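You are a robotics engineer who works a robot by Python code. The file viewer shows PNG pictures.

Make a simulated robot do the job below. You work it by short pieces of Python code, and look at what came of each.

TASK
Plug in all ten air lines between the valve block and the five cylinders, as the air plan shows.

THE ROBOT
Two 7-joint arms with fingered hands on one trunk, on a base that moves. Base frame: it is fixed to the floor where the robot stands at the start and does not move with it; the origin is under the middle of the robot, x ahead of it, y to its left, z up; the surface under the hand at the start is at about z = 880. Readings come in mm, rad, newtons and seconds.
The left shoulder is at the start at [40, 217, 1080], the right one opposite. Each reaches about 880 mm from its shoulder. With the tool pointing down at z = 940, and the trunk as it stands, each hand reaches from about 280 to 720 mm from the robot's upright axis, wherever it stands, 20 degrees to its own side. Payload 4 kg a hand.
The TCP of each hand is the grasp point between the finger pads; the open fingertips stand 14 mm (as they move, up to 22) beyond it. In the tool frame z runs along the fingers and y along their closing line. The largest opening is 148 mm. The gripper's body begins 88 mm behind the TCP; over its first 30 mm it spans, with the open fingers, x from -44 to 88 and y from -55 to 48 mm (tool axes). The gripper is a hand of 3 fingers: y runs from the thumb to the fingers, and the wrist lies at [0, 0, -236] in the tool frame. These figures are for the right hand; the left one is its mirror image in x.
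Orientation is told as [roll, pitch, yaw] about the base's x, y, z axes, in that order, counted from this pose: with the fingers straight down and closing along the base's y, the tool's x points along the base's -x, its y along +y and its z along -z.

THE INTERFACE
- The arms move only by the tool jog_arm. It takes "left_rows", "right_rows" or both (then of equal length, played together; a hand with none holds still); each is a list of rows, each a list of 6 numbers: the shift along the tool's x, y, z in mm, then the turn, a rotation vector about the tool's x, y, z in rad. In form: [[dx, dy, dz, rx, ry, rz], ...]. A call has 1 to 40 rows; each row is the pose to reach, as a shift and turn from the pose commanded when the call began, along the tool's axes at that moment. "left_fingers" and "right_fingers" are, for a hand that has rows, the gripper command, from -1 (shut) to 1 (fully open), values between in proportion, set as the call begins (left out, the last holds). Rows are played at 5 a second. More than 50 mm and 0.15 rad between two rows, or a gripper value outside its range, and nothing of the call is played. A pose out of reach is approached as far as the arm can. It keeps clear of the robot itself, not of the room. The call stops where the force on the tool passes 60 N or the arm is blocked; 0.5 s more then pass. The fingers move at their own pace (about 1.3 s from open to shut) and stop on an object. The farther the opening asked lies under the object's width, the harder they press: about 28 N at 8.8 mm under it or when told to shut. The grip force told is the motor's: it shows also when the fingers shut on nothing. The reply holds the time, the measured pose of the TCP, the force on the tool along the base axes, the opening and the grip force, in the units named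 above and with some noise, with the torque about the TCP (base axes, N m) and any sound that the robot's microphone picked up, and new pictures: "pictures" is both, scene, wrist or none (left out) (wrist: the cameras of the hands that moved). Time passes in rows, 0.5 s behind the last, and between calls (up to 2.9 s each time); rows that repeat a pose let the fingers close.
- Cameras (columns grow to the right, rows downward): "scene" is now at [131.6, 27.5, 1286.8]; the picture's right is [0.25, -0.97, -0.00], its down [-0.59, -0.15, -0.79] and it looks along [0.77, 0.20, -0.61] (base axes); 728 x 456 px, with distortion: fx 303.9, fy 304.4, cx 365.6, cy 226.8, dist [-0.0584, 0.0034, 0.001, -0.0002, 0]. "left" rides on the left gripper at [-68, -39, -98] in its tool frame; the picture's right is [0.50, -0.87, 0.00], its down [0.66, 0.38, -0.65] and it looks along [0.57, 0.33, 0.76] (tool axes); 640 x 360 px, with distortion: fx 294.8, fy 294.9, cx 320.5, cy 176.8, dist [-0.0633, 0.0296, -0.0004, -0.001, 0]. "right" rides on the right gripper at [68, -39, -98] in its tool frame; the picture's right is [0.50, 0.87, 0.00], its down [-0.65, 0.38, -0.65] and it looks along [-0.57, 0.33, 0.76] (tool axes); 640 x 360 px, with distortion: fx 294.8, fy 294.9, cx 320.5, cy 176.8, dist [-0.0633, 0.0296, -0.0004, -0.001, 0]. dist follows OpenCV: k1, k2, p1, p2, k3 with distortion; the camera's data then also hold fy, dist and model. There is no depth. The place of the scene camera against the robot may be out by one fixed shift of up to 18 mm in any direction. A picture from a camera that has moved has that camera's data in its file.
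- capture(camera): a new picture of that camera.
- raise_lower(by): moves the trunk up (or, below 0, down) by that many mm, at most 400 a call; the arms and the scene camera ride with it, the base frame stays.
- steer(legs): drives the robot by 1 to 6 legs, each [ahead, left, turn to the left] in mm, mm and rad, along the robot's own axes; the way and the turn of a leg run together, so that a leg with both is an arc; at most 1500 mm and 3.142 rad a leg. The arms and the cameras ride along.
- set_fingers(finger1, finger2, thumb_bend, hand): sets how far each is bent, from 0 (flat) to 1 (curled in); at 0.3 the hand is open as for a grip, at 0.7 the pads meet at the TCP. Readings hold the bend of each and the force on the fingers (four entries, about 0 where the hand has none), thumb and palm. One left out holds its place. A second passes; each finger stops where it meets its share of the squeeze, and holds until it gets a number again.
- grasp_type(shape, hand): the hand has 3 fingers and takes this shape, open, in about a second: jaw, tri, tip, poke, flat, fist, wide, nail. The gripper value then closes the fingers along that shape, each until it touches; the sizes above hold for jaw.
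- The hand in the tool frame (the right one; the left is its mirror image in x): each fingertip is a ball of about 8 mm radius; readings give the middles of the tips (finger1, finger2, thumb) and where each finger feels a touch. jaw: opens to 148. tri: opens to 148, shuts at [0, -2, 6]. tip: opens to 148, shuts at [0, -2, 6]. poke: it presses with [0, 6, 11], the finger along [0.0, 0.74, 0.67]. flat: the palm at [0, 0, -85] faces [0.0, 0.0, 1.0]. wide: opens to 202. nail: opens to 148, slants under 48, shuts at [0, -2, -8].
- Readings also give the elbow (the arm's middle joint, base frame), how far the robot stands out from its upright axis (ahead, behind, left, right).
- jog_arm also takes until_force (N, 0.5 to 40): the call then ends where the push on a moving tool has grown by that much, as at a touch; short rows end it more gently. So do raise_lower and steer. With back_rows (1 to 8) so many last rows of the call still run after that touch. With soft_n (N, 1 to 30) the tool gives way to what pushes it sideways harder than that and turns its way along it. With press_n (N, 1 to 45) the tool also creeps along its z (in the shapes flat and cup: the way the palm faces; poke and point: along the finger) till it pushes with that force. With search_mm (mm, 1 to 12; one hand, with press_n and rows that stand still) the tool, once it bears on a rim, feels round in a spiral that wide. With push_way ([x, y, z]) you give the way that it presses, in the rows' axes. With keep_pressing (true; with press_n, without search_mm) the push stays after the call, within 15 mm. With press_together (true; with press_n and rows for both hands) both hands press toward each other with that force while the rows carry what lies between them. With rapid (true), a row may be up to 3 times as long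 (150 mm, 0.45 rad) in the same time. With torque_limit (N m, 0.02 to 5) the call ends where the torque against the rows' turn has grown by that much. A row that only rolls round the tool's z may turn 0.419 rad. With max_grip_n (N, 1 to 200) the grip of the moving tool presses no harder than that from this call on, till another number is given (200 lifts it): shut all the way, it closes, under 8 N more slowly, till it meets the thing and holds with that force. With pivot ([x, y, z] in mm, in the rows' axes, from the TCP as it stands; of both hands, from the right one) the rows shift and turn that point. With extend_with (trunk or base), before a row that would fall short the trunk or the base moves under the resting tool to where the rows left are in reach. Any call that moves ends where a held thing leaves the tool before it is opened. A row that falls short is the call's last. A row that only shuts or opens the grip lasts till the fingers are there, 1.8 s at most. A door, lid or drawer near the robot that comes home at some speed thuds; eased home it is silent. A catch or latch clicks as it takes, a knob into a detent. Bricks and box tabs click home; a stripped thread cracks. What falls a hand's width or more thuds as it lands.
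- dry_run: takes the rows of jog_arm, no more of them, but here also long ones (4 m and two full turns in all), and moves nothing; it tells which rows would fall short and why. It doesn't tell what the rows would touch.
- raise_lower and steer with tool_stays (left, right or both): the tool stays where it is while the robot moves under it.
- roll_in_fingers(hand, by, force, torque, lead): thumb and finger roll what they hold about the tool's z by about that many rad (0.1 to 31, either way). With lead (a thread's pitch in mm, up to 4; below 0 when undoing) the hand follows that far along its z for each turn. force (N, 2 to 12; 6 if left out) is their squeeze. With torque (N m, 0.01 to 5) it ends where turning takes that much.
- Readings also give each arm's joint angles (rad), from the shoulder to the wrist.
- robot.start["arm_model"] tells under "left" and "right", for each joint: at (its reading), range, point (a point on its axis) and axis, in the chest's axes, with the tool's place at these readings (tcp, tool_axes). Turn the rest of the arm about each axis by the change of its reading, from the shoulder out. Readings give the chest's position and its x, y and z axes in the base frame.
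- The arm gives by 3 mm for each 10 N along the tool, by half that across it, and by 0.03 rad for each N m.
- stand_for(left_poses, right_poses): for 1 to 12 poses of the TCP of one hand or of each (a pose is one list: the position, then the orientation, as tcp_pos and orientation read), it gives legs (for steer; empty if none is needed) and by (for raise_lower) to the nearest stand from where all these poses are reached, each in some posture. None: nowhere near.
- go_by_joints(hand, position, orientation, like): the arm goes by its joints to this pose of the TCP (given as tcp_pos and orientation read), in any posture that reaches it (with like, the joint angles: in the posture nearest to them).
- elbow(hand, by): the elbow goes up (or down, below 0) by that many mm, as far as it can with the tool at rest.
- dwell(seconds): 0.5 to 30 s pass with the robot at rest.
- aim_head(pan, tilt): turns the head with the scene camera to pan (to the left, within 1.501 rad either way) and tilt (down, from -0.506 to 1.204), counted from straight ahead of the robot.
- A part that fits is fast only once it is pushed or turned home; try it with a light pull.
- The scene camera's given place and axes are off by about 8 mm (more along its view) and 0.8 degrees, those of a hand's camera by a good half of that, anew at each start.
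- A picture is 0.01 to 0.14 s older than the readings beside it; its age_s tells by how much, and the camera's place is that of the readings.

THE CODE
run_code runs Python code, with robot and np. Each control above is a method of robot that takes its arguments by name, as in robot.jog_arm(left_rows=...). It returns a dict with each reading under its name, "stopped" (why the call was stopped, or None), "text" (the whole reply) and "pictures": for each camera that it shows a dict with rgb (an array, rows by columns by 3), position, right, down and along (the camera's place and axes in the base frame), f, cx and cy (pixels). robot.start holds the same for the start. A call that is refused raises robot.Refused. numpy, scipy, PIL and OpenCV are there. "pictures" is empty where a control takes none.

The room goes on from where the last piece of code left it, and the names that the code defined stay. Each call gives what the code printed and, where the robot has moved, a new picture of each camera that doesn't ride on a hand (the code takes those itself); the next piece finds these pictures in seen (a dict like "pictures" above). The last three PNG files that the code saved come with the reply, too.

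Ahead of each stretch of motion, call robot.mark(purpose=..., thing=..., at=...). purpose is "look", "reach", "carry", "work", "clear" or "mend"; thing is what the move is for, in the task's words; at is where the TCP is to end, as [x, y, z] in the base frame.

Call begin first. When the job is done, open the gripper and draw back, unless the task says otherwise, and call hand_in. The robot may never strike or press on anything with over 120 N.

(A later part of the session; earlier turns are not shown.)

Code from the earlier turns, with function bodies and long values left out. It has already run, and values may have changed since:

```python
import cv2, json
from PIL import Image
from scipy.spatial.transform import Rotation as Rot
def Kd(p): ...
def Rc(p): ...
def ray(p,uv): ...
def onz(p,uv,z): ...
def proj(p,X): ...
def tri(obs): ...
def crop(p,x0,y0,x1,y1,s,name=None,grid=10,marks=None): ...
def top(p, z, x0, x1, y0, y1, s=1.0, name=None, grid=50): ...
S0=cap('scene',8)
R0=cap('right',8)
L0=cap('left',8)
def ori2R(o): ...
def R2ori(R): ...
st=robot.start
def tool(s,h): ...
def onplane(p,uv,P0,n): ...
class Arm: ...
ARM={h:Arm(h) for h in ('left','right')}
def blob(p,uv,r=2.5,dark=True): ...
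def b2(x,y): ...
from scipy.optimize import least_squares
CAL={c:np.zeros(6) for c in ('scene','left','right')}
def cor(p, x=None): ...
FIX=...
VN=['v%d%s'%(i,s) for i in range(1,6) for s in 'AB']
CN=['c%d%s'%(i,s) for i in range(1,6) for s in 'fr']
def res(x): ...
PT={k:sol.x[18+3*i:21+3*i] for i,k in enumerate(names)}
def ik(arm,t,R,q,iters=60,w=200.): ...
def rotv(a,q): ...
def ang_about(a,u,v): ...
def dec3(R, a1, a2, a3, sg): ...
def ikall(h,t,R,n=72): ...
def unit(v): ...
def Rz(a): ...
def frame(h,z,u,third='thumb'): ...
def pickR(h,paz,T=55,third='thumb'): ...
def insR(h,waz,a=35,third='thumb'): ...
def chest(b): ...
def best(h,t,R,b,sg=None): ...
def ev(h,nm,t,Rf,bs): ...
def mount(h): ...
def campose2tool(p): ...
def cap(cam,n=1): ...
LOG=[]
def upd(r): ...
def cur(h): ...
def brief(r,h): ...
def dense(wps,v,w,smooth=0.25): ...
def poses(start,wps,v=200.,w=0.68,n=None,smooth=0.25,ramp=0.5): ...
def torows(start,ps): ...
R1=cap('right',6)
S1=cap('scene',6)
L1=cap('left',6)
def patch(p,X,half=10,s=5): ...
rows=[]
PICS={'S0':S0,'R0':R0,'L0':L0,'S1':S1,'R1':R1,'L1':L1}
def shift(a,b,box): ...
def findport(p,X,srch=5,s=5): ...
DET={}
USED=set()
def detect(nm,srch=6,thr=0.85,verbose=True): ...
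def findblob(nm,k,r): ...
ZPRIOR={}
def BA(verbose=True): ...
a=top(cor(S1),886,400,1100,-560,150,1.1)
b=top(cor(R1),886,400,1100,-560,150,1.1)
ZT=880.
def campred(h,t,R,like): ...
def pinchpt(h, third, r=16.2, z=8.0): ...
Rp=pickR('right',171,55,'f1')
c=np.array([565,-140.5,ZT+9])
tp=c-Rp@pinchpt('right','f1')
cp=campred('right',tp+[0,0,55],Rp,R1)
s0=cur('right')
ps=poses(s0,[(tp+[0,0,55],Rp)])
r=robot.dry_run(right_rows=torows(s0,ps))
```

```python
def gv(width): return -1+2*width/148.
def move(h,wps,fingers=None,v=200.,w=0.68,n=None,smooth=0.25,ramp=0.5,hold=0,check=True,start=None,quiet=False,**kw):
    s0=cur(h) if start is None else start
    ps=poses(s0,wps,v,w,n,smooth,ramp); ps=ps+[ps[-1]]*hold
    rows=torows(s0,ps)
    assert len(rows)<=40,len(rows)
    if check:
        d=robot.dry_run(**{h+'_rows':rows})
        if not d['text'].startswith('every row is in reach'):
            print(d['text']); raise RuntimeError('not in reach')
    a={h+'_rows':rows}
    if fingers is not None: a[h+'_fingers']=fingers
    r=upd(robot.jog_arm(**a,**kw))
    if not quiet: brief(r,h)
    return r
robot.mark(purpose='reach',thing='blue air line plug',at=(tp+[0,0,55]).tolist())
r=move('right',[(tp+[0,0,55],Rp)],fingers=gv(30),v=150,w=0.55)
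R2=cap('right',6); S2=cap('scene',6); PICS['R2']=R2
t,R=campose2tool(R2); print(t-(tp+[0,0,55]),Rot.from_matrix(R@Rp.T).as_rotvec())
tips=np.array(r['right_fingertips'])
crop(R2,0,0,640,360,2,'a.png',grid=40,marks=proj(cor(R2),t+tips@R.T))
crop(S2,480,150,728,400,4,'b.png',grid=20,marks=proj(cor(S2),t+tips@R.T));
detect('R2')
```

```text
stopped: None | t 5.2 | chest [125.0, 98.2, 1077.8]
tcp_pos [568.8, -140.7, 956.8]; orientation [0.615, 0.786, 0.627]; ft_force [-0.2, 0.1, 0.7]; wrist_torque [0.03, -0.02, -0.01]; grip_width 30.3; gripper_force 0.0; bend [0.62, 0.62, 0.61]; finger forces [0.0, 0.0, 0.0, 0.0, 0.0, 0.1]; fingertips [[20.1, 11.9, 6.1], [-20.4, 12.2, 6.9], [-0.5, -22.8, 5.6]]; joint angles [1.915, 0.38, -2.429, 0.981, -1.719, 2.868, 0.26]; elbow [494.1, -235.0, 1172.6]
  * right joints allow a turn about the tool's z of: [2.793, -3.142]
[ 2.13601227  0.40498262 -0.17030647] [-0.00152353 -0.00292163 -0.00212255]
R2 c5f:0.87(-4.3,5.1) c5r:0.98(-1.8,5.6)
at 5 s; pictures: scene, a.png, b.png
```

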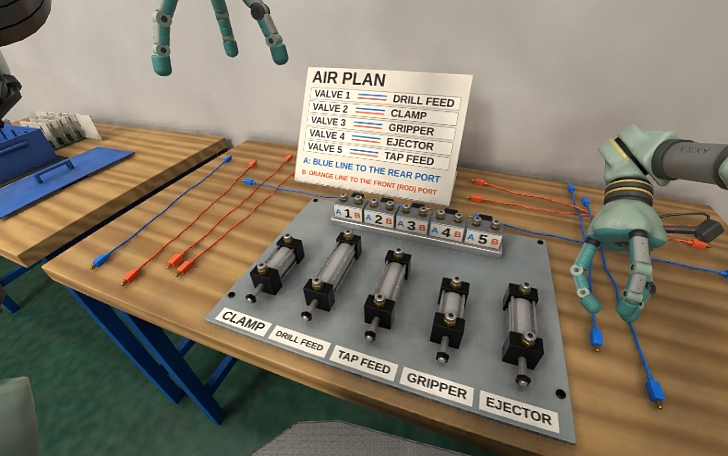

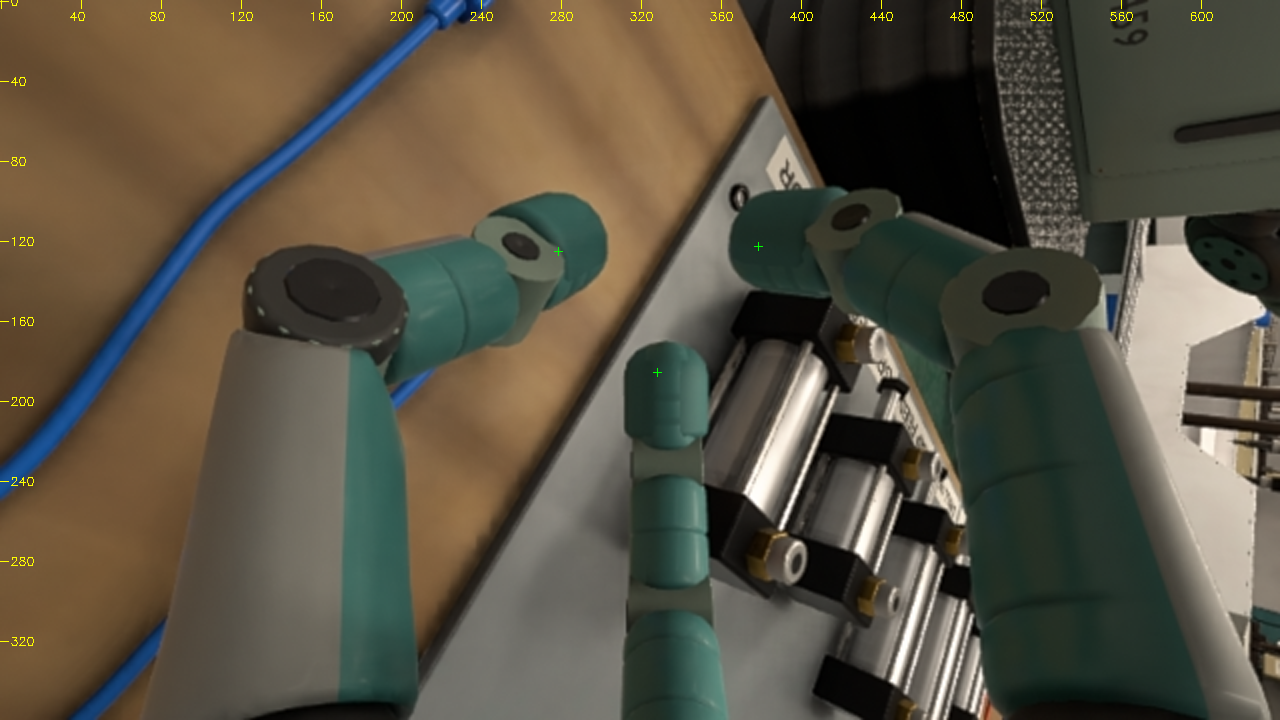

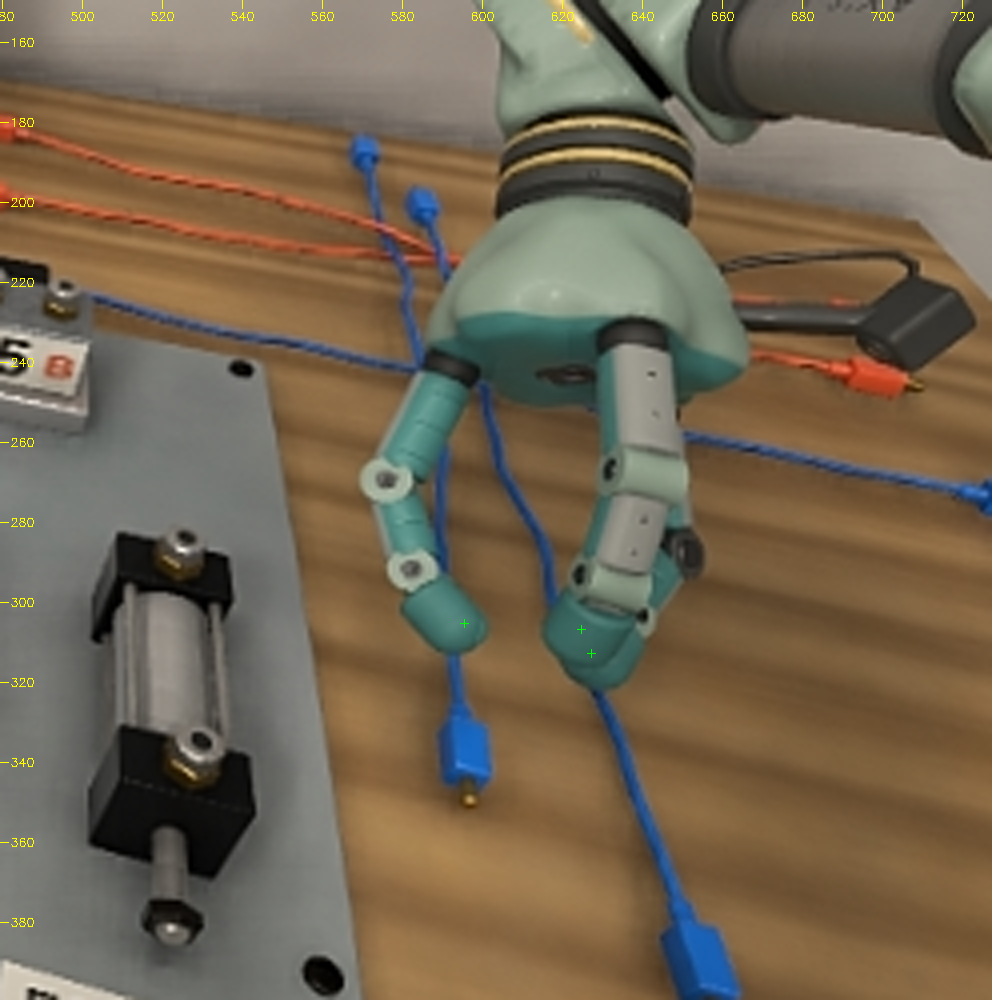

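```python
PICS['S2']=S2; detect('S2',verbose=False)
detect('R2',srch=10,thr=0.7)
a=crop(R2,360,80,500,340,4,grid=20,marks=[DET[k][0] for k in DET if k[0]=='R2'])
b=crop(R2,220,80,420,260,5,grid=20)
Image.fromarray(np.hstack([a,np.vstack([b,np.zeros((140,1000,3),np.uint8)])])).save('a.png')
```

```text
R2 c4f:0.90(-2.7,6.1) c4r:0.97(-1.8,6.6) c5f:0.87(-4.3,5.1) c5r:0.98(-1.8,5.6)
at 5 s; pictures: a.png
```

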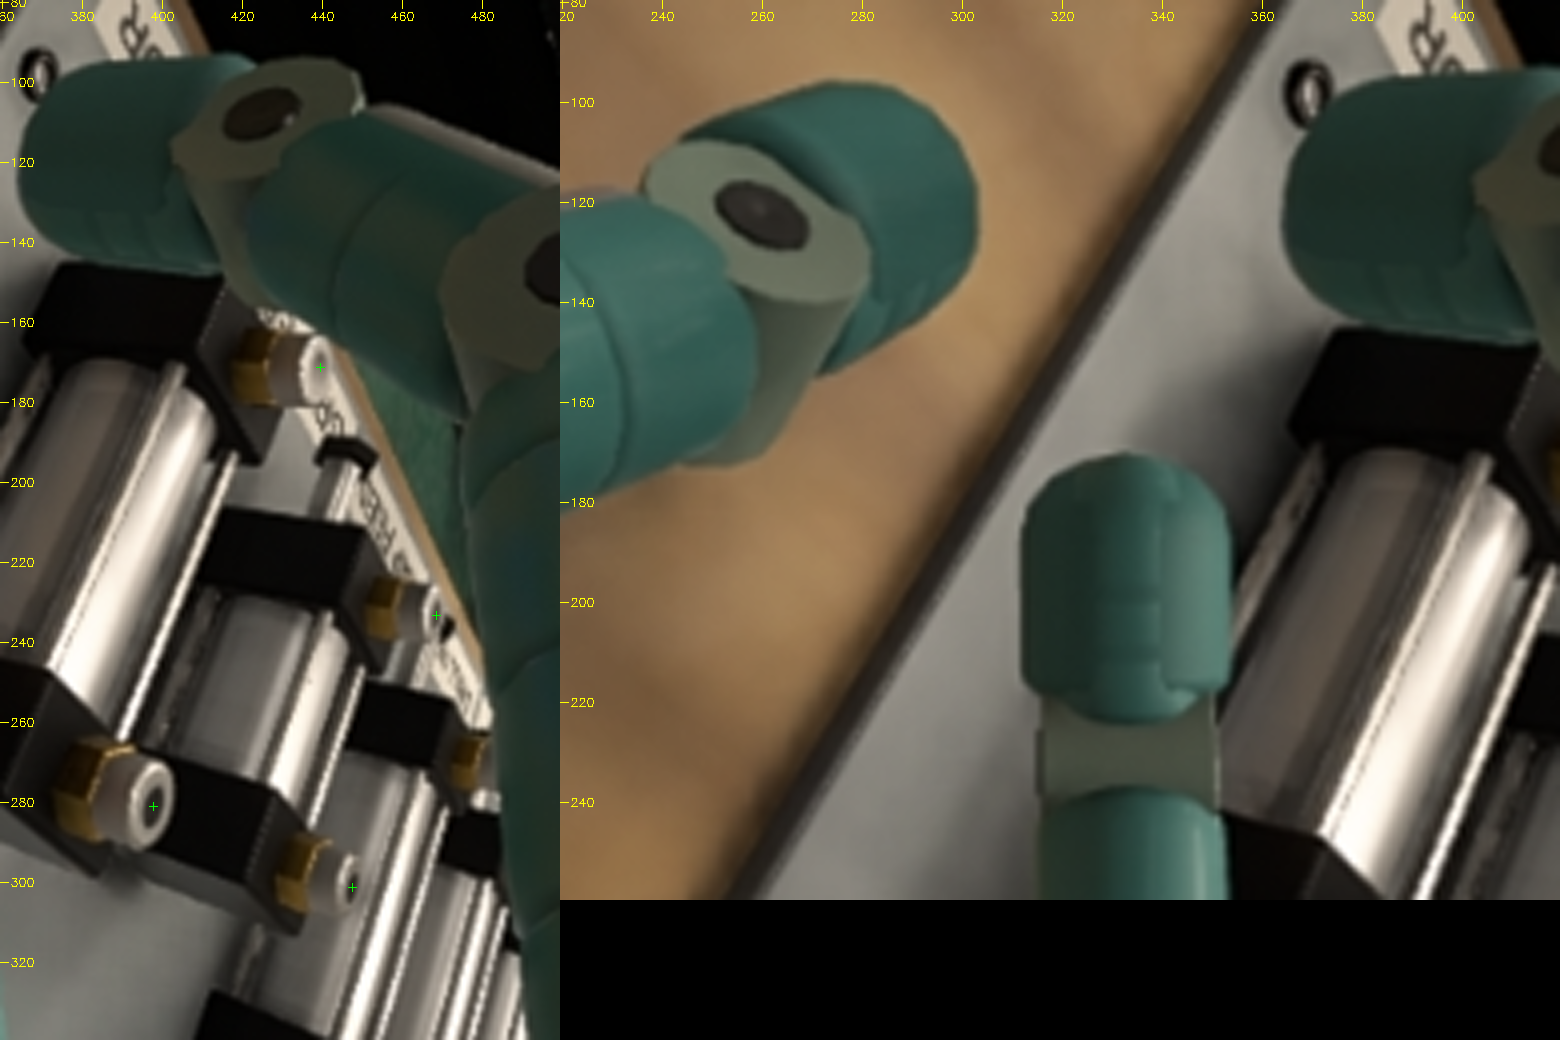

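```python
for k in ('c4f','c4r','c5f'): DET['R2',k]=(DET['R2',k][0],0.5)
DET['R2','bFR']=(np.array([369.3,98.3]),1.0)
def fingermid(p,v,u0=332):
    g=p['rgbf'][v-2:v+3].mean(0); tl_=g[:,1]-g[:,0]-0.1*g[:,1]
    on=tl_>6; a=b=u0
    while on[a-1]: a-=1
    while on[b+1]: b+=1
    return (a+b)/2,b-a+1
print([fingermid(R0,v) for v in (255,262,300,340,350)],[fingermid(R2,v) for v in (185,195,205,260,330,345)],[fingermid(L0,v,317) for v in (258,265,300,345,352)])
import inspect
EXTRA=[]
def BA(verbose=True):
    pn=[n for n in PICS if any(k[0]==n for k in DET)]; names=sorted({k[1] for k in DET})
    cams=('scene','left','right'); NP=len(pn); o=18+6*NP
    byp={n:([k[1] for k in DET if k[0]==n]) for n in pn}
    UV={n:np.array([DET[n,k][0] for k in byp[n]]) for n in pn}; SG={n:np.array([DET[n,k][1] for k in byp[n]])[:,None] for n in pn}
    IX={n:[names.index(k) for k in byp[n]] for n in pn}
    def res(x):
        cal={c:x[6*i:6*i+6] for i,c in enumerate(cams)}; X=x[o:].reshape(-1,3); r=[]
        for i,n in enumerate(pn):
            d=x[18+6*i:24+6*i]; c=cor(PICS[n],cal[PICS[n]['cam']]+d)
            r.append(((proj(c,X[IX[n]])-UV[n])/SG[n]).ravel()); r.append(d/np.array([.4,.4,.4,.001,.001,.001]))
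        r+=[(proj(cor(p,cal['scene']),Xf)-uv)/2.0 for p,Xf,uv in FIX]
        r+=[cal['scene']/np.array([10,10,12,.012,.012,.012])]+[cal[c]/np.array([3,3,4,.007,.007,.007]) for c in ('left','right')]
        for grp,s in ((VN,0.1),(CN,0.1),(['bFL','bFR','bBL','bBR'],0.3)):
            z=np.array([X[names.index(k)][2] for k in grp]); r.append((z-z.mean())/s)
        V=np.array([X[names.index(k)][:2] for k in VN]); r.append(((V[2:]-2*V[1:-1]+V[:-2])/0.1).ravel())
        for k,(z,s) in ZPRIOR.items(): r.append([(X[names.index(k)][2]-z)/s])
        for f in EXTRA: r.append(np.atleast_1d(f(cal,lambda k:X[names.index(k)])))
        return np.concatenate(r)
    x0=np.r_[np.concatenate([CAL[c] for c in cams]),np.zeros(6*NP),np.concatenate([PT[k] for k in names])]
    sol=least_squares(res,x0,loss='soft_l1',f_scale=1.5,x_scale=np.r_[np.tile([1,1,1,.002,.002,.002],3+NP),np.ones(3*len(names))],max_nfev=25)
    cov=np.linalg.inv(sol.jac.T@sol.jac); sd=np.sqrt(np.diag(cov))
    for i,c in enumerate(cams):
        CAL[c]=sol.x[6*i:6*i+6]
        if verbose: print(c,CAL[c][:3].round(2),CAL[c][3:].round(4),'sd',sd[6*i:6*i+3].round(1),sd[6*i+3:6*i+6].round(4))
    for i,k in enumerate(names): PT[k]=sol.x[o+3*i:o+3*i+3]
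    if verbose:
        print('cost',round(sol.cost,1),'n',len(sol.fun)-len(sol.x))
        print({k:PT[k].round(1).tolist() for k in ('c1f','c4r','c5f','v1A','v5B','bFR')},'sd c4r',sd[o+3*names.index('c4r'):][:3].round(1),'pitch',(np.linalg.norm(PT['v1A']-PT['v5B'])/9).round(2),(np.linalg.norm(PT['c1f']-PT['c5f'])/4).round(2))
        print('pose noise',{n:(np.linalg.norm(sol.x[18+6*i:21+6*i]).round(1),np.linalg.norm(sol.x[21+6*i:24+6*i]).round(4)) for i,n in enumerate(pn[-6:],max(NP-6,0))})
EXTRA.append(lambda cal,X:[(np.linalg.norm(X('v1A')-X('v5B'))-306)/0.3,(np.linalg.norm(X('c1f')-X('c5f'))-400)/0.3])
BA()
def toolcam(h,x=None):
    like=R0 if h=='right' else L0
    m,M=mount(h); q={k:like[k] for k in ('f','fy','cx','cy','dist')}; q['cam']=h; q['position']=m; q['right'],q['down'],q['along']=M.T; return cor(q,x)
tc=toolcam('right')
print(proj(tc,np.array([[-71,41,6],[-20,11.6,6],[-40,23,-60.]])))
for nm,e,n,uvs in (('f1',np.array([0.866,0.5,0]),np.array([0.5,-0.866,0]),[(508,145.5),(425,108)]),('th',np.array([0,-1.,0]),np.array([1.,0,0]),[(166,144),(260,122.7)])):
    for uv in uvs:
        X=onplane(tc,uv,n*10,n); print(nm,(X@e).round(1),X[2].round(1))
```

```text
[(331.0, 29), (330.5, 32), (334.0, 29), (340.0, 29), (342.0, 29)] [(333.5, 40), (334.0, 41), (333.5, 40), (336.0, 37), (340.5, 38), (340.5, 42)] [(316.0, 31), (191.0, 285), (262.0, 153), (299.5, 92), (299.5, 94)]
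scene [ 7.4   6.98 -4.88] [ 0.0009 -0.0171  0.011 ] sd [1.2 1.  0.8] [0.002  0.0021 0.0018]
left [ 2.6  -0.17  1.99] [-0.0023  0.0044  0.0017] sd [2.2 2.  1.6] [0.0047 0.0047 0.0036]
right [-4.29  4.12  4.27] [-0.0055 -0.0045  0.0064] sd [1.1 1.1 1. ] [0.002  0.002  0.0021]
cost 24.7 n 206
{'c1f': [538.7, 376.4, 942.9], 'c4r': [582.6, 71.5, 942.9], 'c5f': [504.4, -22.1, 942.9], 'v1A': [761.7, 310.1, 950.6], 'v5B': [735.6, 5.2, 950.6], 'bFR': [465.4, -70.9, 887.8]} sd c4r [0.9 1.  0.7] pitch 34.0 99.98
pose noise {'L0': (0.2, 0.0005), 'S1': (0.1, 0.0003), 'R1': (0.6, 0.0015), 'L1': (0.2, 0.0004), 'R2': (0.5, 0.0003), 'S2': (0.1, 0.0003)}
[[329.24641863 255.51702605]
 [330.85162538 184.90543681]
 [334.12028768 352.45872204]]
f1 50.5 -42.8
f1 38.7 -13.8
th 51.9 -42.3
th 32.8 -17.3
at 5 s; pictures: none, as the robot has not moved
```

```python
EXTRA.append(lambda cal,X:(proj(toolcam('right',cal['right']),np.array([[-71,41,6],[-20,11.6,6.]]))[:,0]-[330.5,332.7])/np.array([1.,1.]))
BA(False)
from scipy.ndimage import map_coordinates
def colmap(p,col):
    a=p['rgbf']+4; s=a.sum(2); R,G,B=a[...,0],a[...,1],a[...,2]
    if col=='blue': m=np.clip(((B-np.maximum(R,0)*0.3-G*0.7)/s-0.02)/0.2,0,1)
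    else: m=np.clip(((R-1.45*G)/s-0.02)/0.16,0,1)
    fing=((G-R)/s>0.05)&((B-G)/s<0.05)
    return m,fing
DIM=np.array([22.,12.,12.]); PINL=12.; PINR=2.5
def boxpts(dim=None):
    d=DIM if dim is None else dim
    return np.array([[i,j,k] for i in (-.5,.5) for j in (-.5,.5) for k in (-.5,.5)])*d
EDG=[(a,b) for a in range(8) for b in range(a+1,8) if bin(a^b).count('1')==1]
def contour(pc,c,R,dim=None,step=1.5):
    B=boxpts(dim); uv=proj(pc,c+B@R.T); hull=cv2.convexHull(uv.astype(np.float32),returnPoints=False).ravel(); cen=uv.mean(0); out=[]
    for a,b in zip(hull,np.roll(hull,-1)):
        d=uv[b]-uv[a]; L=np.linalg.norm(d); n=np.array([d[1],-d[0]])/L
        if n@(uv[a]-cen)<0: n=-n
        k=int(L/step)
        for s in (np.arange(k)+0.5)/max(k,1):
            if min(s,1-s)*L>1.0: out.append((a,b,s,n))
    return out
def edgeobs(p,pc,c,R,col,rng,dim=None):
    if 'cm'+col not in p: p['cm'+col]=colmap(p,col)
    m,fing=p['cm'+col]; B=boxpts(dim); obs=[]; ts=np.arange(-rng-2,rng+2.01,0.25)
    for a,b,s,n in contour(pc,c,R,dim):
        uv=proj(pc,c+R@(B[a]*(1-s)+B[b]*s)); q=uv+ts[:,None]*n
        if q.min()<0 or q[:,0].max()>m.shape[1]-1 or q[:,1].max()>m.shape[0]-1: continue
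        f=map_coordinates(m,q[:,::-1].T,order=1); k=np.where((f[:-1]>0.5)&(f[1:]<=0.5)&(np.abs(ts[:-1])<=rng))[0]
        if len(k)==0: continue
        k=k[np.abs(ts[k]).argmin()]
        # refine on the colour itself: halfway between inside and outside
        rgb=np.stack([map_coordinates(p['rgbf'][...,i],q[:,::-1].T,order=1) for i in range(3)],1)
        i0,i1=max(k-7,0),min(k+8,len(ts)-1); ci,co=rgb[i0],rgb[i1]
        if f[i0]<0.6 or f[i1]>0.4: continue
        g=(rgb[i0:i1+1]-co)@(ci-co)/max((ci-co)@(ci-co),1); t=ts[i0]+np.clip(g,0,1)[:-1].sum()*0.25-0.125
        qo=np.round(q[i1]).astype(int)
        obs.append((a,b,s,n,uv+t*n,bool(fing[qo[1],qo[0]])))
    return obs
def lyingR(az): return Rz(np.radians(az))
def fitlying(ps,c,az,col,z=None,freedim=False,rngs=(4,2.5,1.5,1.5)):
    x=np.r_[c[0],c[1],ZT+DIM[2]/2 if z is None else z,az,DIM]; pcs=[cor(p) for p in ps]; z0=x[2]
    for rng in rngs:
        O=[[o for o in edgeobs(p,pc,x[:3],lyingR(x[3]),col,rng,x[4:]) if not o[5]] for p,pc in zip(ps,pcs)]
        def res(x):
            B=boxpts(x[4:]); r=[[(x[2]-z0)/(3 if freedim else 0.3)],(x[4:]-DIM)/(2 if freedim else 0.01),[(x[3]-az)/10]]
            for ob,pc in zip(O,pcs):
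                if not ob: continue
                X=np.array([B[a]*(1-s)+B[b]*s for a,b,s,*_ in ob])@lyingR(x[3]).T+x[:3]
                r.append(((proj(pc,X)-np.array([o[4] for o in ob]))*np.array([o[3] for o in ob])).sum(1)/0.5)
            return np.concatenate(r)
        sol=least_squares(res,x,loss='cauchy'); x=sol.x
    return x,[len(o) for o in O],float(np.median(np.abs(sol.fun[5:]))*0.5) if len(sol.fun)>5 else 9
def overlay(p,pc,c,R,size=400,half=None,dim=None,extra=None):
    d=DIM if dim is None else dim
    uv=proj(pc,c); dep=(c-pc['position'])@pc['along']
    if half is None: half=30*pc['f']/dep
    s=size/(2*half); M=np.array([[s,0,size/2-uv[0]*s],[0,s,size/2-uv[1]*s]])
    im=cv2.warpAffine(p['rgb'],M,(size,size),flags=cv2.INTER_CUBIC)
    T=lambda X:tuple(np.round((proj(pc,X)*s+M[:,2])*16).astype(int).tolist())
    B=c+boxpts(d)@R.T
    for a,b in EDG: cv2.line(im,T(B[a]),T(B[b]),(255,255,0),1,cv2.LINE_AA,4)
    cv2.line(im,T(c+R[:,0]*d[0]/2),T(c+R[:,0]*(d[0]/2+PINL)),(0,255,0),1,cv2.LINE_AA,4)
    if extra is not None:
        for X in extra: cv2.circle(im,T(X),48,(255,0,255),1,cv2.LINE_AA,4)
    return im
ps_=[S2,R1,R0]
x,n,e=fitlying(ps_,(562,-140),171,'blue',freedim=True); print(x.round(2),n,e)
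x2,n,e=fitlying([S2,R2,R0],(490,-195),177,'blue',freedim=True); print(x2.round(2),n,e)
x3,n,e=fitlying([S2,L0,L1],(560,592),176,'orange',freedim=True); print(x3.round(2),n,e)
Image.fromarray(np.vstack([np.hstack([overlay(p,cor(p),x[:3],lyingR(x[3]),dim=x[4:]) for p in ps_]),np.hstack([overlay(p,cor(p),x3[:3],lyingR(x3[3]),dim=x3[4:]) for p in (S2,L0,L1)])])).save('a.png')
```

```text
[ 565.06 -142.79  887.96  168.53   22.35   12.58    7.03] [17, 28, 16] 0.2679804357980497
[ 495.87 -196.31  885.98  177.39   23.23   12.9    10.24] [28, 8, 25] 0.14296257374795146
[558.28 593.98 884.53 179.13  23.34  12.27  12.39] [9, 13, 16] 0.09853968583636294
at 5 s; pictures: a.png
```

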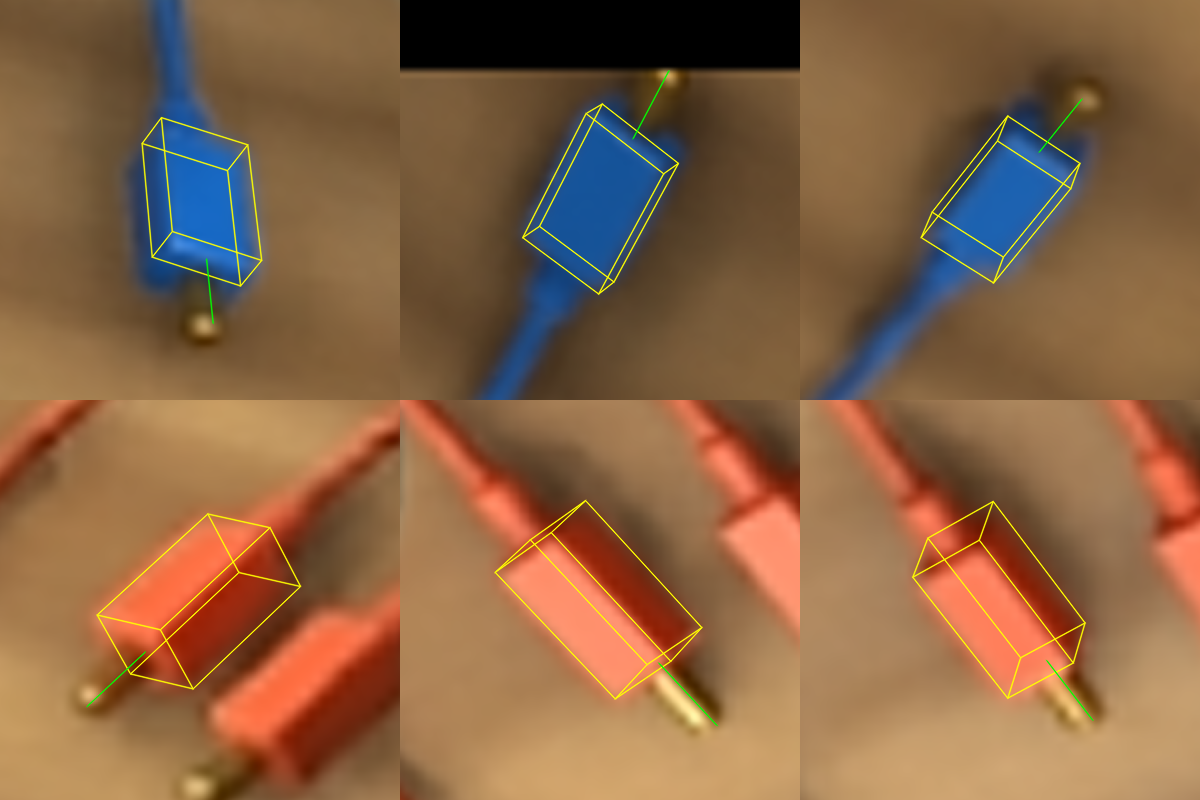

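```python
def colmap(p,col):
    a=p['rgbf']+3; s=a.sum(2); R,G,B=a[...,0],a[...,1],a[...,2]
    if col=='blue': m=0.5+((B-R*0.4-G*0.6)/s-0.07)/0.5
    else: m=0.5+((R-G)/(R+G)-0.27)/0.4
    fing=((G-R)/s>0.05)&((B-G)/s<0.05)
    return m,fing
def edgeobs(p,pc,c,R,col,rng,dim=None):
    if 'cn'+col not in p: p['cn'+col]=colmap(p,col)
    m,fing=p['cn'+col]; B=boxpts(dim); obs=[]; ts=np.arange(-rng-2,rng+2.01,0.25)
    for a,b,s,n in contour(pc,c,R,dim):
        uv=proj(pc,c+R@(B[a]*(1-s)+B[b]*s)); q=uv+ts[:,None]*n
        if q.min()<0 or q[:,0].max()>m.shape[1]-1 or q[:,1].max()>m.shape[0]-1: continue
        f=map_coordinates(m,q[:,::-1].T,order=1); k=np.where((f[:-1]>0.5)&(f[1:]<=0.5)&(np.abs(ts[:-1])<=rng))[0]
        if len(k)==0: continue
        k=k[np.abs(ts[k]).argmin()]
        i0,i1=max(k-7,0),min(k+8,len(ts)-1)
        if f[i0]<0.6 or f[i1]>0.45: continue
        g=(f[i0:i1+1]-f[i1])/(f[i0]-f[i1]); t=ts[i0]+np.clip(g,0,1)[:-1].sum()*0.25-0.125
        qo=np.round(q[i1]).astype(int)
        obs.append((a,b,s,n,uv+t*n,bool(fing[qo[1],qo[0]])))
    return obs
x,n,e=fitlying(ps_,(562,-140),171,'blue',freedim=True); print(x.round(2),n,e)
x2,n,e=fitlying([S2,R2,R0],(490,-195),177,'blue',freedim=True); print(x2.round(2),n,e)
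x3,n,e=fitlying([S2,L0,L1],(560,592),176,'orange',freedim=True); print(x3.round(2),n,e)
Image.fromarray(np.vstack([np.hstack([overlay(p,cor(p),x[:3],lyingR(x[3]),300,dim=x[4:]) for p in ps_]),np.hstack([overlay(p,cor(p),x2[:3],lyingR(x2[3]),300,dim=x2[4:]) for p in (S2,R2,R0)])])).save('a.png')
```

```text
[ 564.67 -142.76  886.96  169.1    22.04   12.86   12.02] [21, 30, 19] 0.321594885896983
[ 495.4  -196.42  885.79  176.9    23.02   13.61   10.16] [27, 7, 22] 0.0859510789861444
[558.89 594.54 884.15 177.76  24.75  12.46  12.39] [10, 14, 16] 0.08761660531275567
at 5 s; pictures: a.png
```

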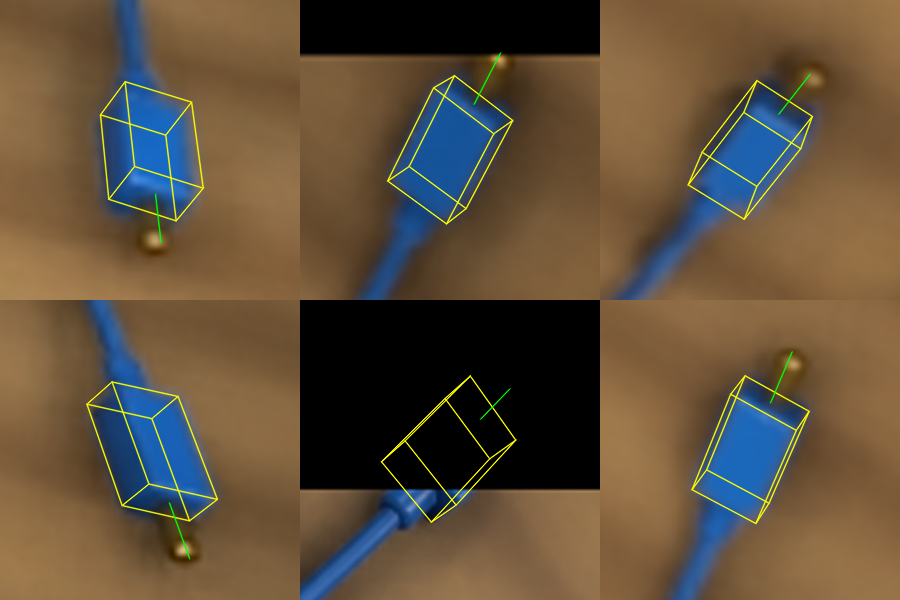

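```python
DIM=np.array([22.5,12.5,12.3])
def pinchpt(h,third,r=16.2,z=6.):
    u=np.array([0,-1.,0]) if third=='thumb' else np.array([0.866*(1 if h=='right' else -1),0.5,0])
    return -u*r/2+np.array([0,0,z])
def dirv(az): return np.array([np.cos(np.radians(az)),np.sin(np.radians(az)),0])
az=170; Rp=pickR('right',az,55,'f1'); c=np.array([564.7,-142.3,ZT+9])
tp=c-3*dirv(az)-Rp@pinchpt('right','f1')
pre=tp+[0,0,18]-12*dirv(az)
robot.mark(purpose='reach',thing='blue air line plug',at=tp.tolist())
r=move('right',[(pre,Rp)],fingers=gv(24),v=80)
R3=cap('right',6); S3=cap('scene',6); PICS['R3']=R3
t,R=campose2tool(R3); print(t-pre,Rot.from_matrix(R@Rp.T).as_rotvec())
tips=t+np.array(r['right_fingertips'])@R.T; print(tips.round(1))
x,n,e=fitlying([R3],c,az,'blue',rngs=(8,4,2,2)); print(x.round(2),n,e)
Image.fromarray(np.hstack([overlay(p,cor(p),x[:3],lyingR(x[3]),700,half=hf,extra=tips) for p,hf in ((R3,90),(S3,35))])).save('a.png')
```

```text
stopped: None | t 6.9 | chest [125.2, 98.4, 1077.8]
tcp_pos [581.5, -143.9, 918.8]; orientation [0.621, 0.791, 0.616]; ft_force [0.0, 0.0, -0.4]; wrist_torque [0.02, -0.04, -0.04]; grip_width 22.5; gripper_force 0.0; bend [0.63, 0.63, 0.64]; finger forces [0.1, 0.0, 0.0, 0.0, 0.0, 0.1]; fingertips [[17.1, 9.8, 6.0], [-18.0, 10.4, 5.6], [-0.1, -20.2, 6.1]]; joint angles [1.822, 0.349, -2.456, 0.869, -1.707, 2.843, 0.22]; elbow [502.4, -222.7, 1145.4]
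  * right joints allow a turn about the tool's z of: [2.793, -3.142]
[ 1.87548804  1.16930699 -0.16586626] [-0.0014654   0.00263453 -0.0001276 ]
[[ 565.7 -141.   929.7]
 [ 586.1 -126.3  905.2]
 [ 579.4 -161.1  905.1]]
[ 565.22 -141.18  886.1   166.2    22.5    12.5    12.3 ] [22] 0.14587567411138888
at 7 s; pictures: scene, a.png
```

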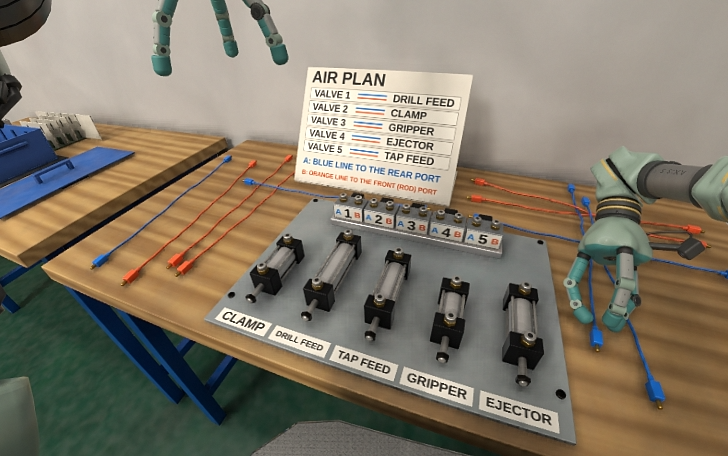

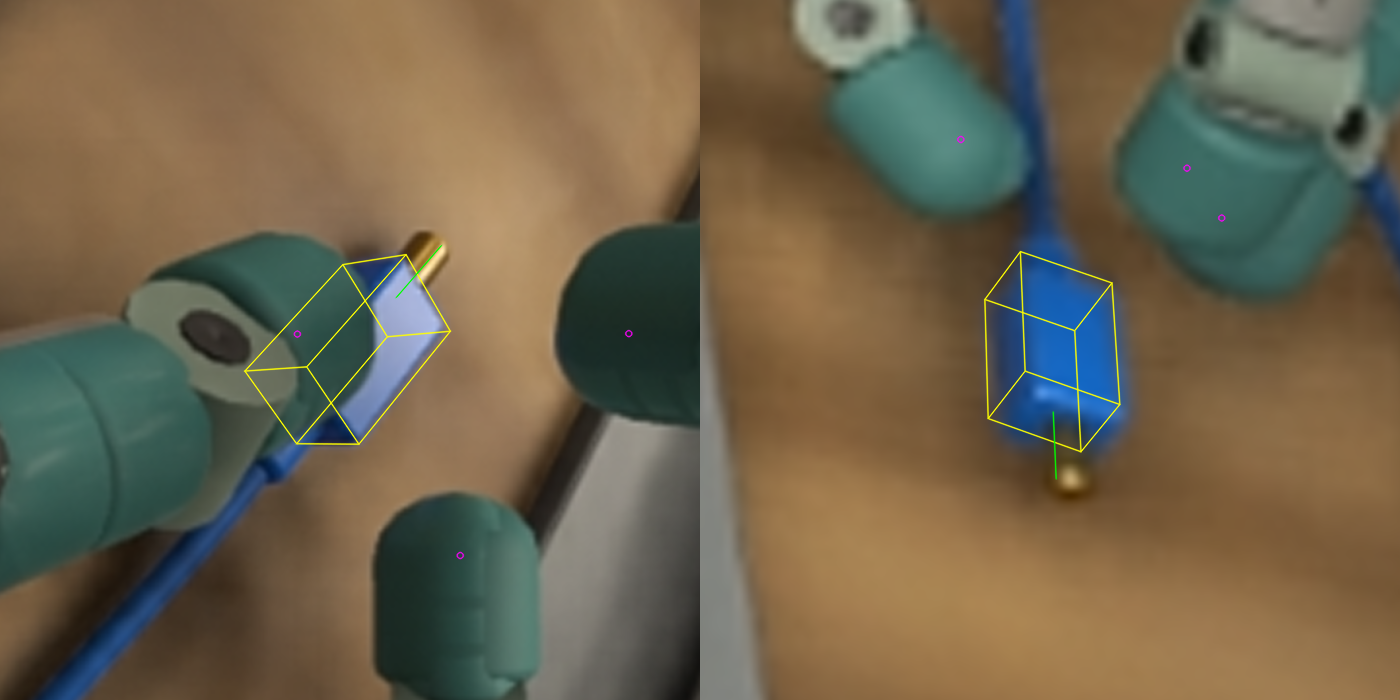

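```python
print(shift(R0,R1,(590,0,640,12)))
for a,b in ((S0,R0),(S1,R1)):
    X=a['position']+Rc(a)@np.array([0,130,200.]); print(proj(b,X))
for p,l in ((R0,st),(R1,LOG[0]),(R2,LOG[1]),(R3,LOG[2])):
    t,R=campose2tool(p); t2,R2_=tool(l,'right')
    q=np.array(l['right_joint angles']); C=np.array(l['chest axes']).T; tf,Rf,_,_=ARM['right'].fk(q); tf=np.array(l['chest position'])+C@tf; Rf=C@Rf
    print((R.T@(t2-t)).round(2),Rot.from_matrix(R.T@R2_).as_rotvec().round(4),(R.T@(tf-t)).round(2),Rot.from_matrix(R.T@Rf).as_rotvec().round(4))
print(robot.dry_run(right_rows=[[0,0,0,0,0,0]])['text'])
```

```text
Traceback (most recent call last):
  File "code23", line 2, in <module>
    print(shift(R0,R1,(590,0,640,12)))
          ~~~~~^^^^^^^^^^^^^^^^^^^^^^
  File "code14", line 36, in shift
    W=np.eye(2,3,dtype=np.float32); cv2.findTransformECC(A,B,W,cv2.MOTION_TRANSLATION); return W[:,2]
                                    ~~~~~~~~~~~~~~~~~~~~^^^^^^^^^^^^^^^^^^^^^^^^^^^^^^
cv2.error: OpenCV(4.12.0) /io/opencv/modules/video/src/ecc.cpp:589: error: (-7:Iterations do not converge) The algorithm stopped before its convergence. The correlation is going to be minimized. Images may be uncorrelated or non-overlapped in function 'findTransformECC'
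at 7 s; pictures: none, as the robot has not moved
```

```python
for a,b in ((S0,R0),(S1,R1)):
    X=a['position']+Rc(a)@np.array([0,130,200.]); print(proj(b,X))
for p,l in ((R0,st),(R1,LOG[0]),(R2,LOG[1]),(R3,LOG[2])):
    t,R=campose2tool(p); t2,R2_=tool(l,'right')
    q=np.array(l['right_joint angles']); C=np.array(l['chest axes']).T; tf,Rf,_,_=ARM['right'].fk(q); tf=np.array(l['chest position'])+C@tf; Rf=C@Rf
    print((R.T@(t2-t)).round(2),Rot.from_matrix(R.T@R2_).as_rotvec().round(4),(R.T@(tf-t)).round(2),Rot.from_matrix(R.T@Rf).as_rotvec().round(4))
print(robot.dry_run(right_rows=[[0,0,0,0,0,0]])['text'])
Image.fromarray(np.vstack([crop(p,570,0,640,20,14) for p in (R0,R1)])).save('a.png')
```

```text
[735.70123886 -26.02450944]
[740.0537658  -30.20769356]
[-0.98  0.5  -0.36] [-0.0003 -0.0001  0.0029] [ 3.47  1.63 -4.09] [ 0.0006 -0.0054  0.0027]
[-0.4   1.58 -1.36] [-0.002  -0.002  -0.0007] [ 5.44  0.23 -3.76] [-0.002  -0.0068  0.    ]
[ 1.49  0.47 -0.87] [ 0.0013 -0.0008 -0.001 ] [4.42 0.89 0.99] [ 0.003  -0.0046 -0.0035]
[ 1.46  0.68 -1.01] [ 0.0007  0.0001 -0.0013] [5.1  0.05 1.56] [ 0.002  -0.0052 -0.0027]
every row is in reach
right fingertips at the last pose, as now bent (base frame): [[561.0, -141.0, 932.0], [582.0, -126.0, 907.0], [575.0, -161.0, 907.0]]
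at 7 s; pictures: scene, a.png
```

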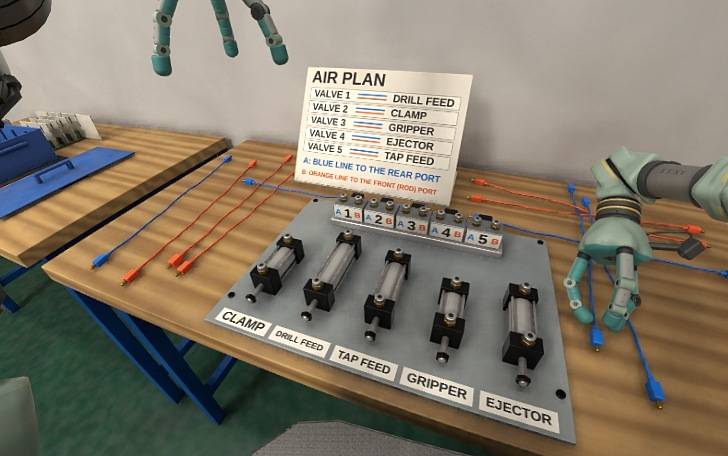

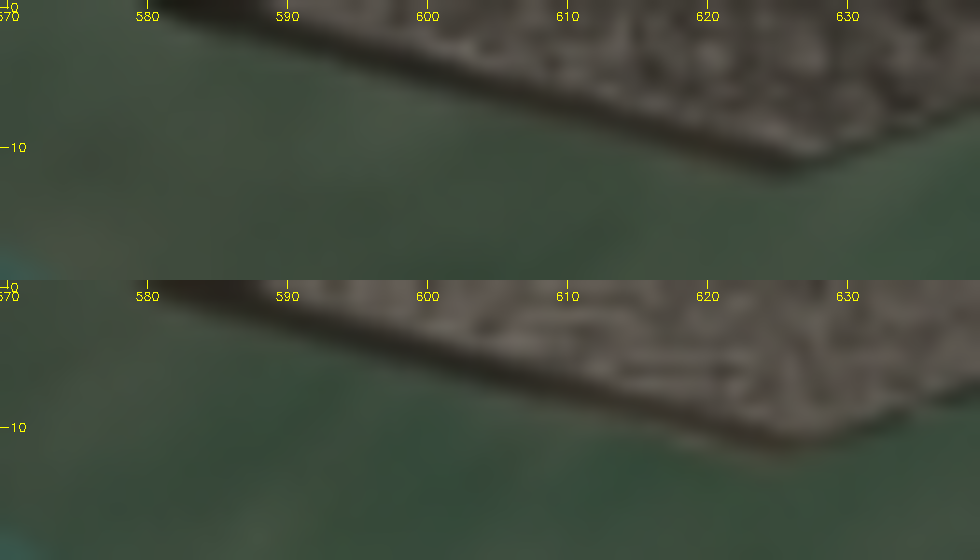

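```python
s0=campose2tool(R3); t,R=s0
mid=tips[1:].mean(0); tgt=np.array([565,-141.5,ZT+8])-4*dirv(169.5)
d=tgt-mid; print(d)
dz=d[2]
way=[np.r_[d[:2]*f,z] for f,z in ((0.3,-2),(0.65,-5),(0.9,-8.5),(1,-11.5),(1,dz+3.5),(1,dz+2.3),(1,dz+1.3),(1,dz+0.4),(1,dz-0.4),(1,dz-1.2),(1,dz-2.0),(1,dz-2.8))]
rows=torows(s0,[(t+w,R) for w in way])
r=upd(robot.jog_arm(right_rows=rows,until_force=3)); brief(r,'right')
R4=cap('right',6); S4=cap('scene',4)
t,R=campose2tool(R4); tips=t+np.array(r['right_fingertips'])@R.T; print(tips.round(1))
x,n,e=fitlying([R4],(565,-141.5),169.5,'blue',rngs=(6,4,2,2)); print(x.round(2),n,e)
Image.fromarray(np.hstack([overlay(p,cor(p),x[:3],lyingR(x[3]),700,half=hf,extra=tips) for p,hf in ((R4,90),(S4,35))])).save('a.png')
```

```text
[-13.78920845   1.48580758 -17.12489287]
stopped: stopped in row 12 (right hand): the force on the tool changed by as much as was asked; the commanded pose now lies on the row's line, as far along as the tool got | t 9.9 | chest [125.1, 98.4, 1077.8]
tcp_pos [566.9, -142.7, 901.7]; orientation [0.621, 0.791, 0.616]; ft_force [1.1, 0.4, 0.3]; wrist_torque [0.0, 0.01, 0.01]; grip_width 24.8; gripper_force 0.0; bend [0.63, 0.63, 0.63]; finger forces [0.1, 0.1, 0.0, 0.0, 0.8, 0.0]; fingertips [[17.1, 9.8, 6.0], [-16.6, 9.4, 6.1], [-0.5, -20.1, 4.7]]; joint angles [1.78, 0.428, -2.295, 0.984, -1.676, 2.691, 0.468]; elbow [499.3, -249.3, 1129.3]
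  * right_touch: [-, -, [-5.2, -21.1, 14.7]]
  * right joints allow a turn about the tool's z of: [2.618, -3.316]
  * stopped in row 12 (right hand): the force on the tool changed by as much as was asked; the commanded pose now lies on the row's line, as far along as the tool got
[[ 550.2 -140.4  912.7]
 [ 569.5 -127.   888.5]
 [ 565.3 -160.4  888.7]]
[ 564.29 -143.15  886.38  169.23   22.5    12.5    12.3 ] [36] 0.240216850096427
at 10 s; pictures: scene, a.png
```

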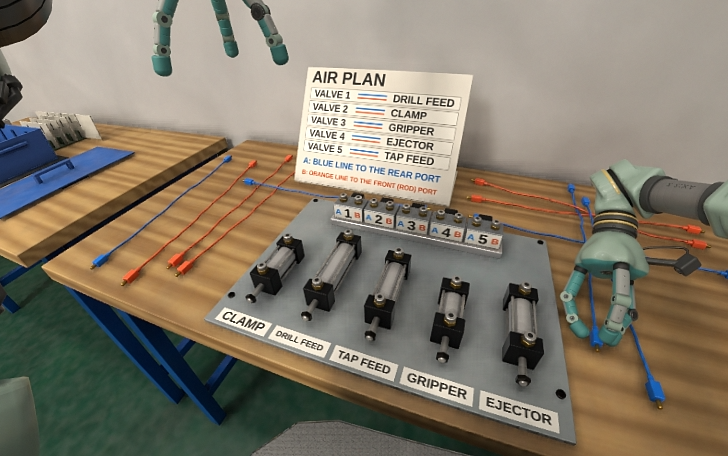

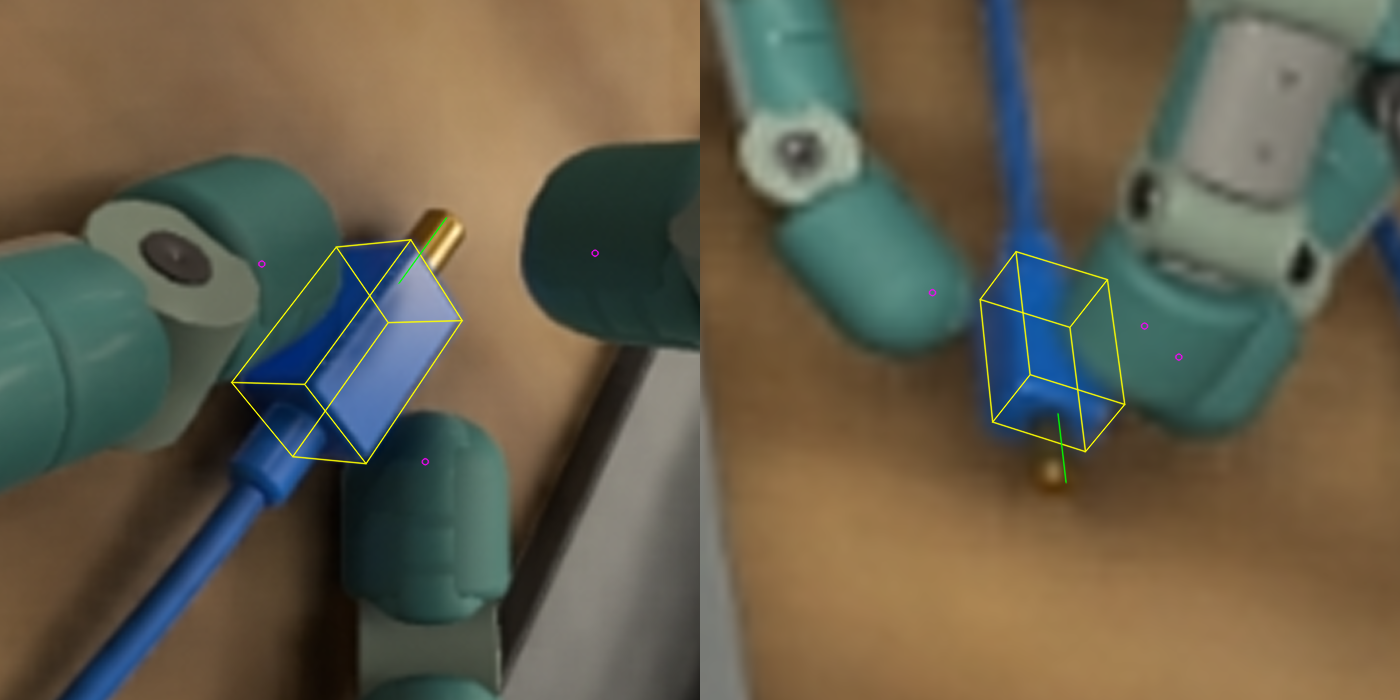

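```python
r=upd(robot.jog_arm(right_rows=[[0]*6]*2,right_fingers=-1,max_grip_n=15)); brief(r,'right')
R5=cap('right',6); S5=cap('scene',4)
t,R=campose2tool(R5); tips=t+np.array(r['right_fingertips'])@R.T; print(tips.round(1))
x,n,e=fitlying([R5],(565,-141.5),169.5,'blue',rngs=(6,4,2,2)); print(x.round(2),n,e)
Image.fromarray(np.hstack([overlay(p,cor(p),x[:3],lyingR(x[3]),700,half=hf,extra=tips) for p,hf in ((R5,90),(S5,35))])).save('a.png')
```

```text
stopped: None | t 12.1 | chest [125.1, 98.3, 1077.8]
tcp_pos [564.6, -142.4, 901.4]; orientation [0.621, 0.789, 0.615]; ft_force [0.1, -1.1, 1.3]; wrist_torque [0.01, 0.01, -0.03]; grip_width 8.8; gripper_force 10.1; bend [0.73, 0.68, 0.66]; finger forces [5.3, 9.7, 0.0, 0.1, 9.7, 0.1]; fingertips [[2.0, 0.5, 3.3], [-10.5, 7.9, 6.0], [-0.2, -13.9, 6.6]]; joint angles [1.782, 0.44, -2.279, 1.004, -1.672, 2.679, 0.492]; elbow [495.9, -252.4, 1130.4]
  * left_mean force: [0.05, -0.04, -0.03]
  * right_mean force: [0.13, 0.08, 0.44]
  * right_touch: [[-2.9, 0.9, 7.7], [-7.9, 3.3, 6.0], [-2.1, -9.4, 5.4]]
  * right joints allow a turn about the tool's z of: [2.618, -3.491]
[[ 560.7 -142.   901.5]
 [ 564.8 -129.9  894.1]
 [ 561.2 -153.6  892.1]]
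[ 571.26 -130.28  886.15  110.53   22.5    12.5    12.3 ] [15] 0.3640902076113975
at 12 s; pictures: scene, a.png
```

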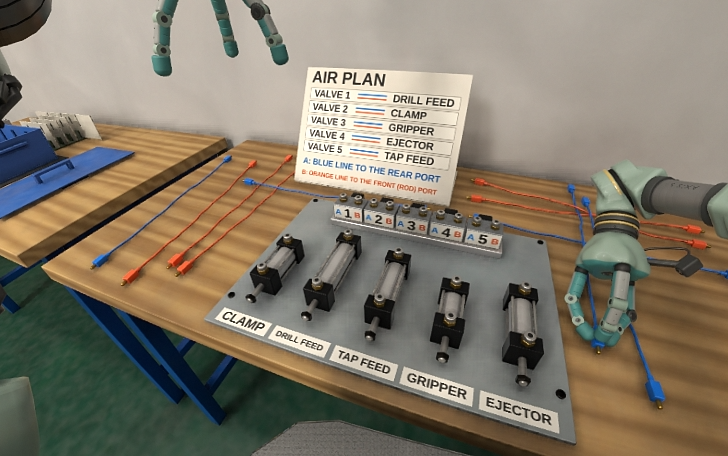

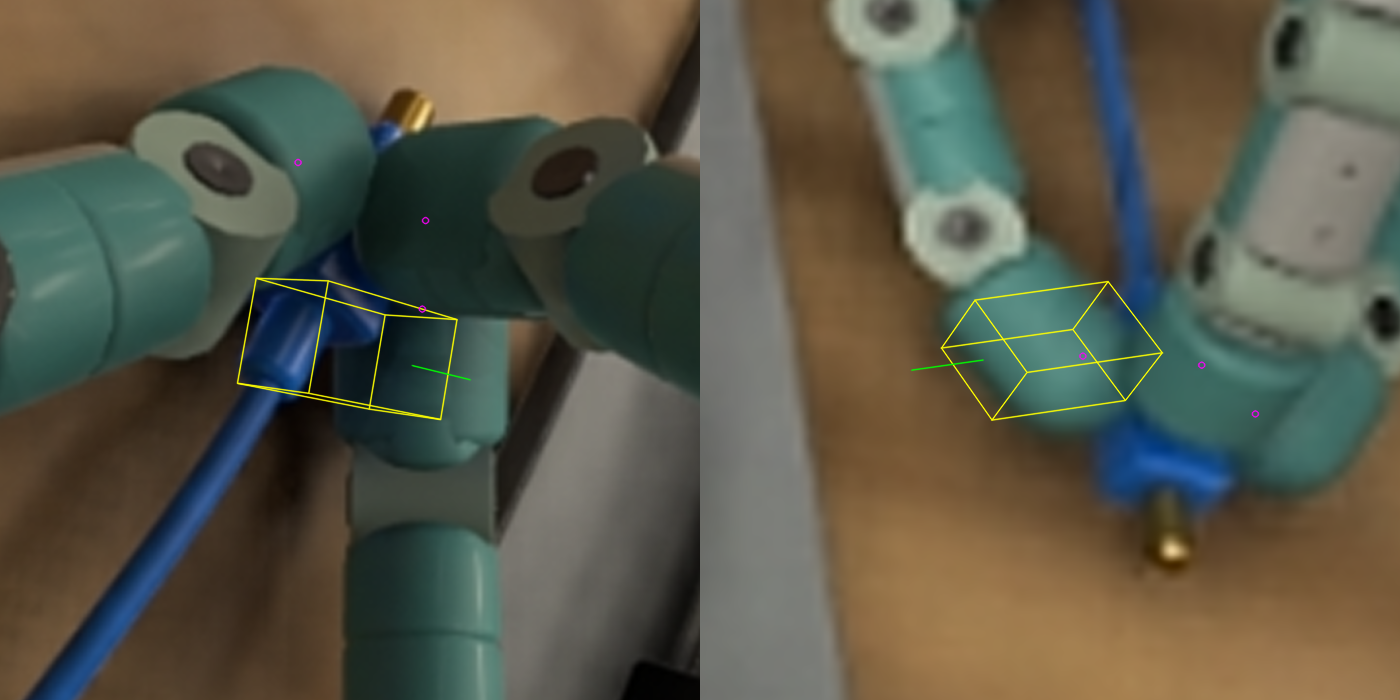

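```python
a=crop(R4,240,70,380,230,5,grid=20); b=crop(R5,240,70,380,230,5,grid=20)
Image.fromarray(np.hstack([a,b])).save('a.png')
```

```text
at 12 s; pictures: a.png
```

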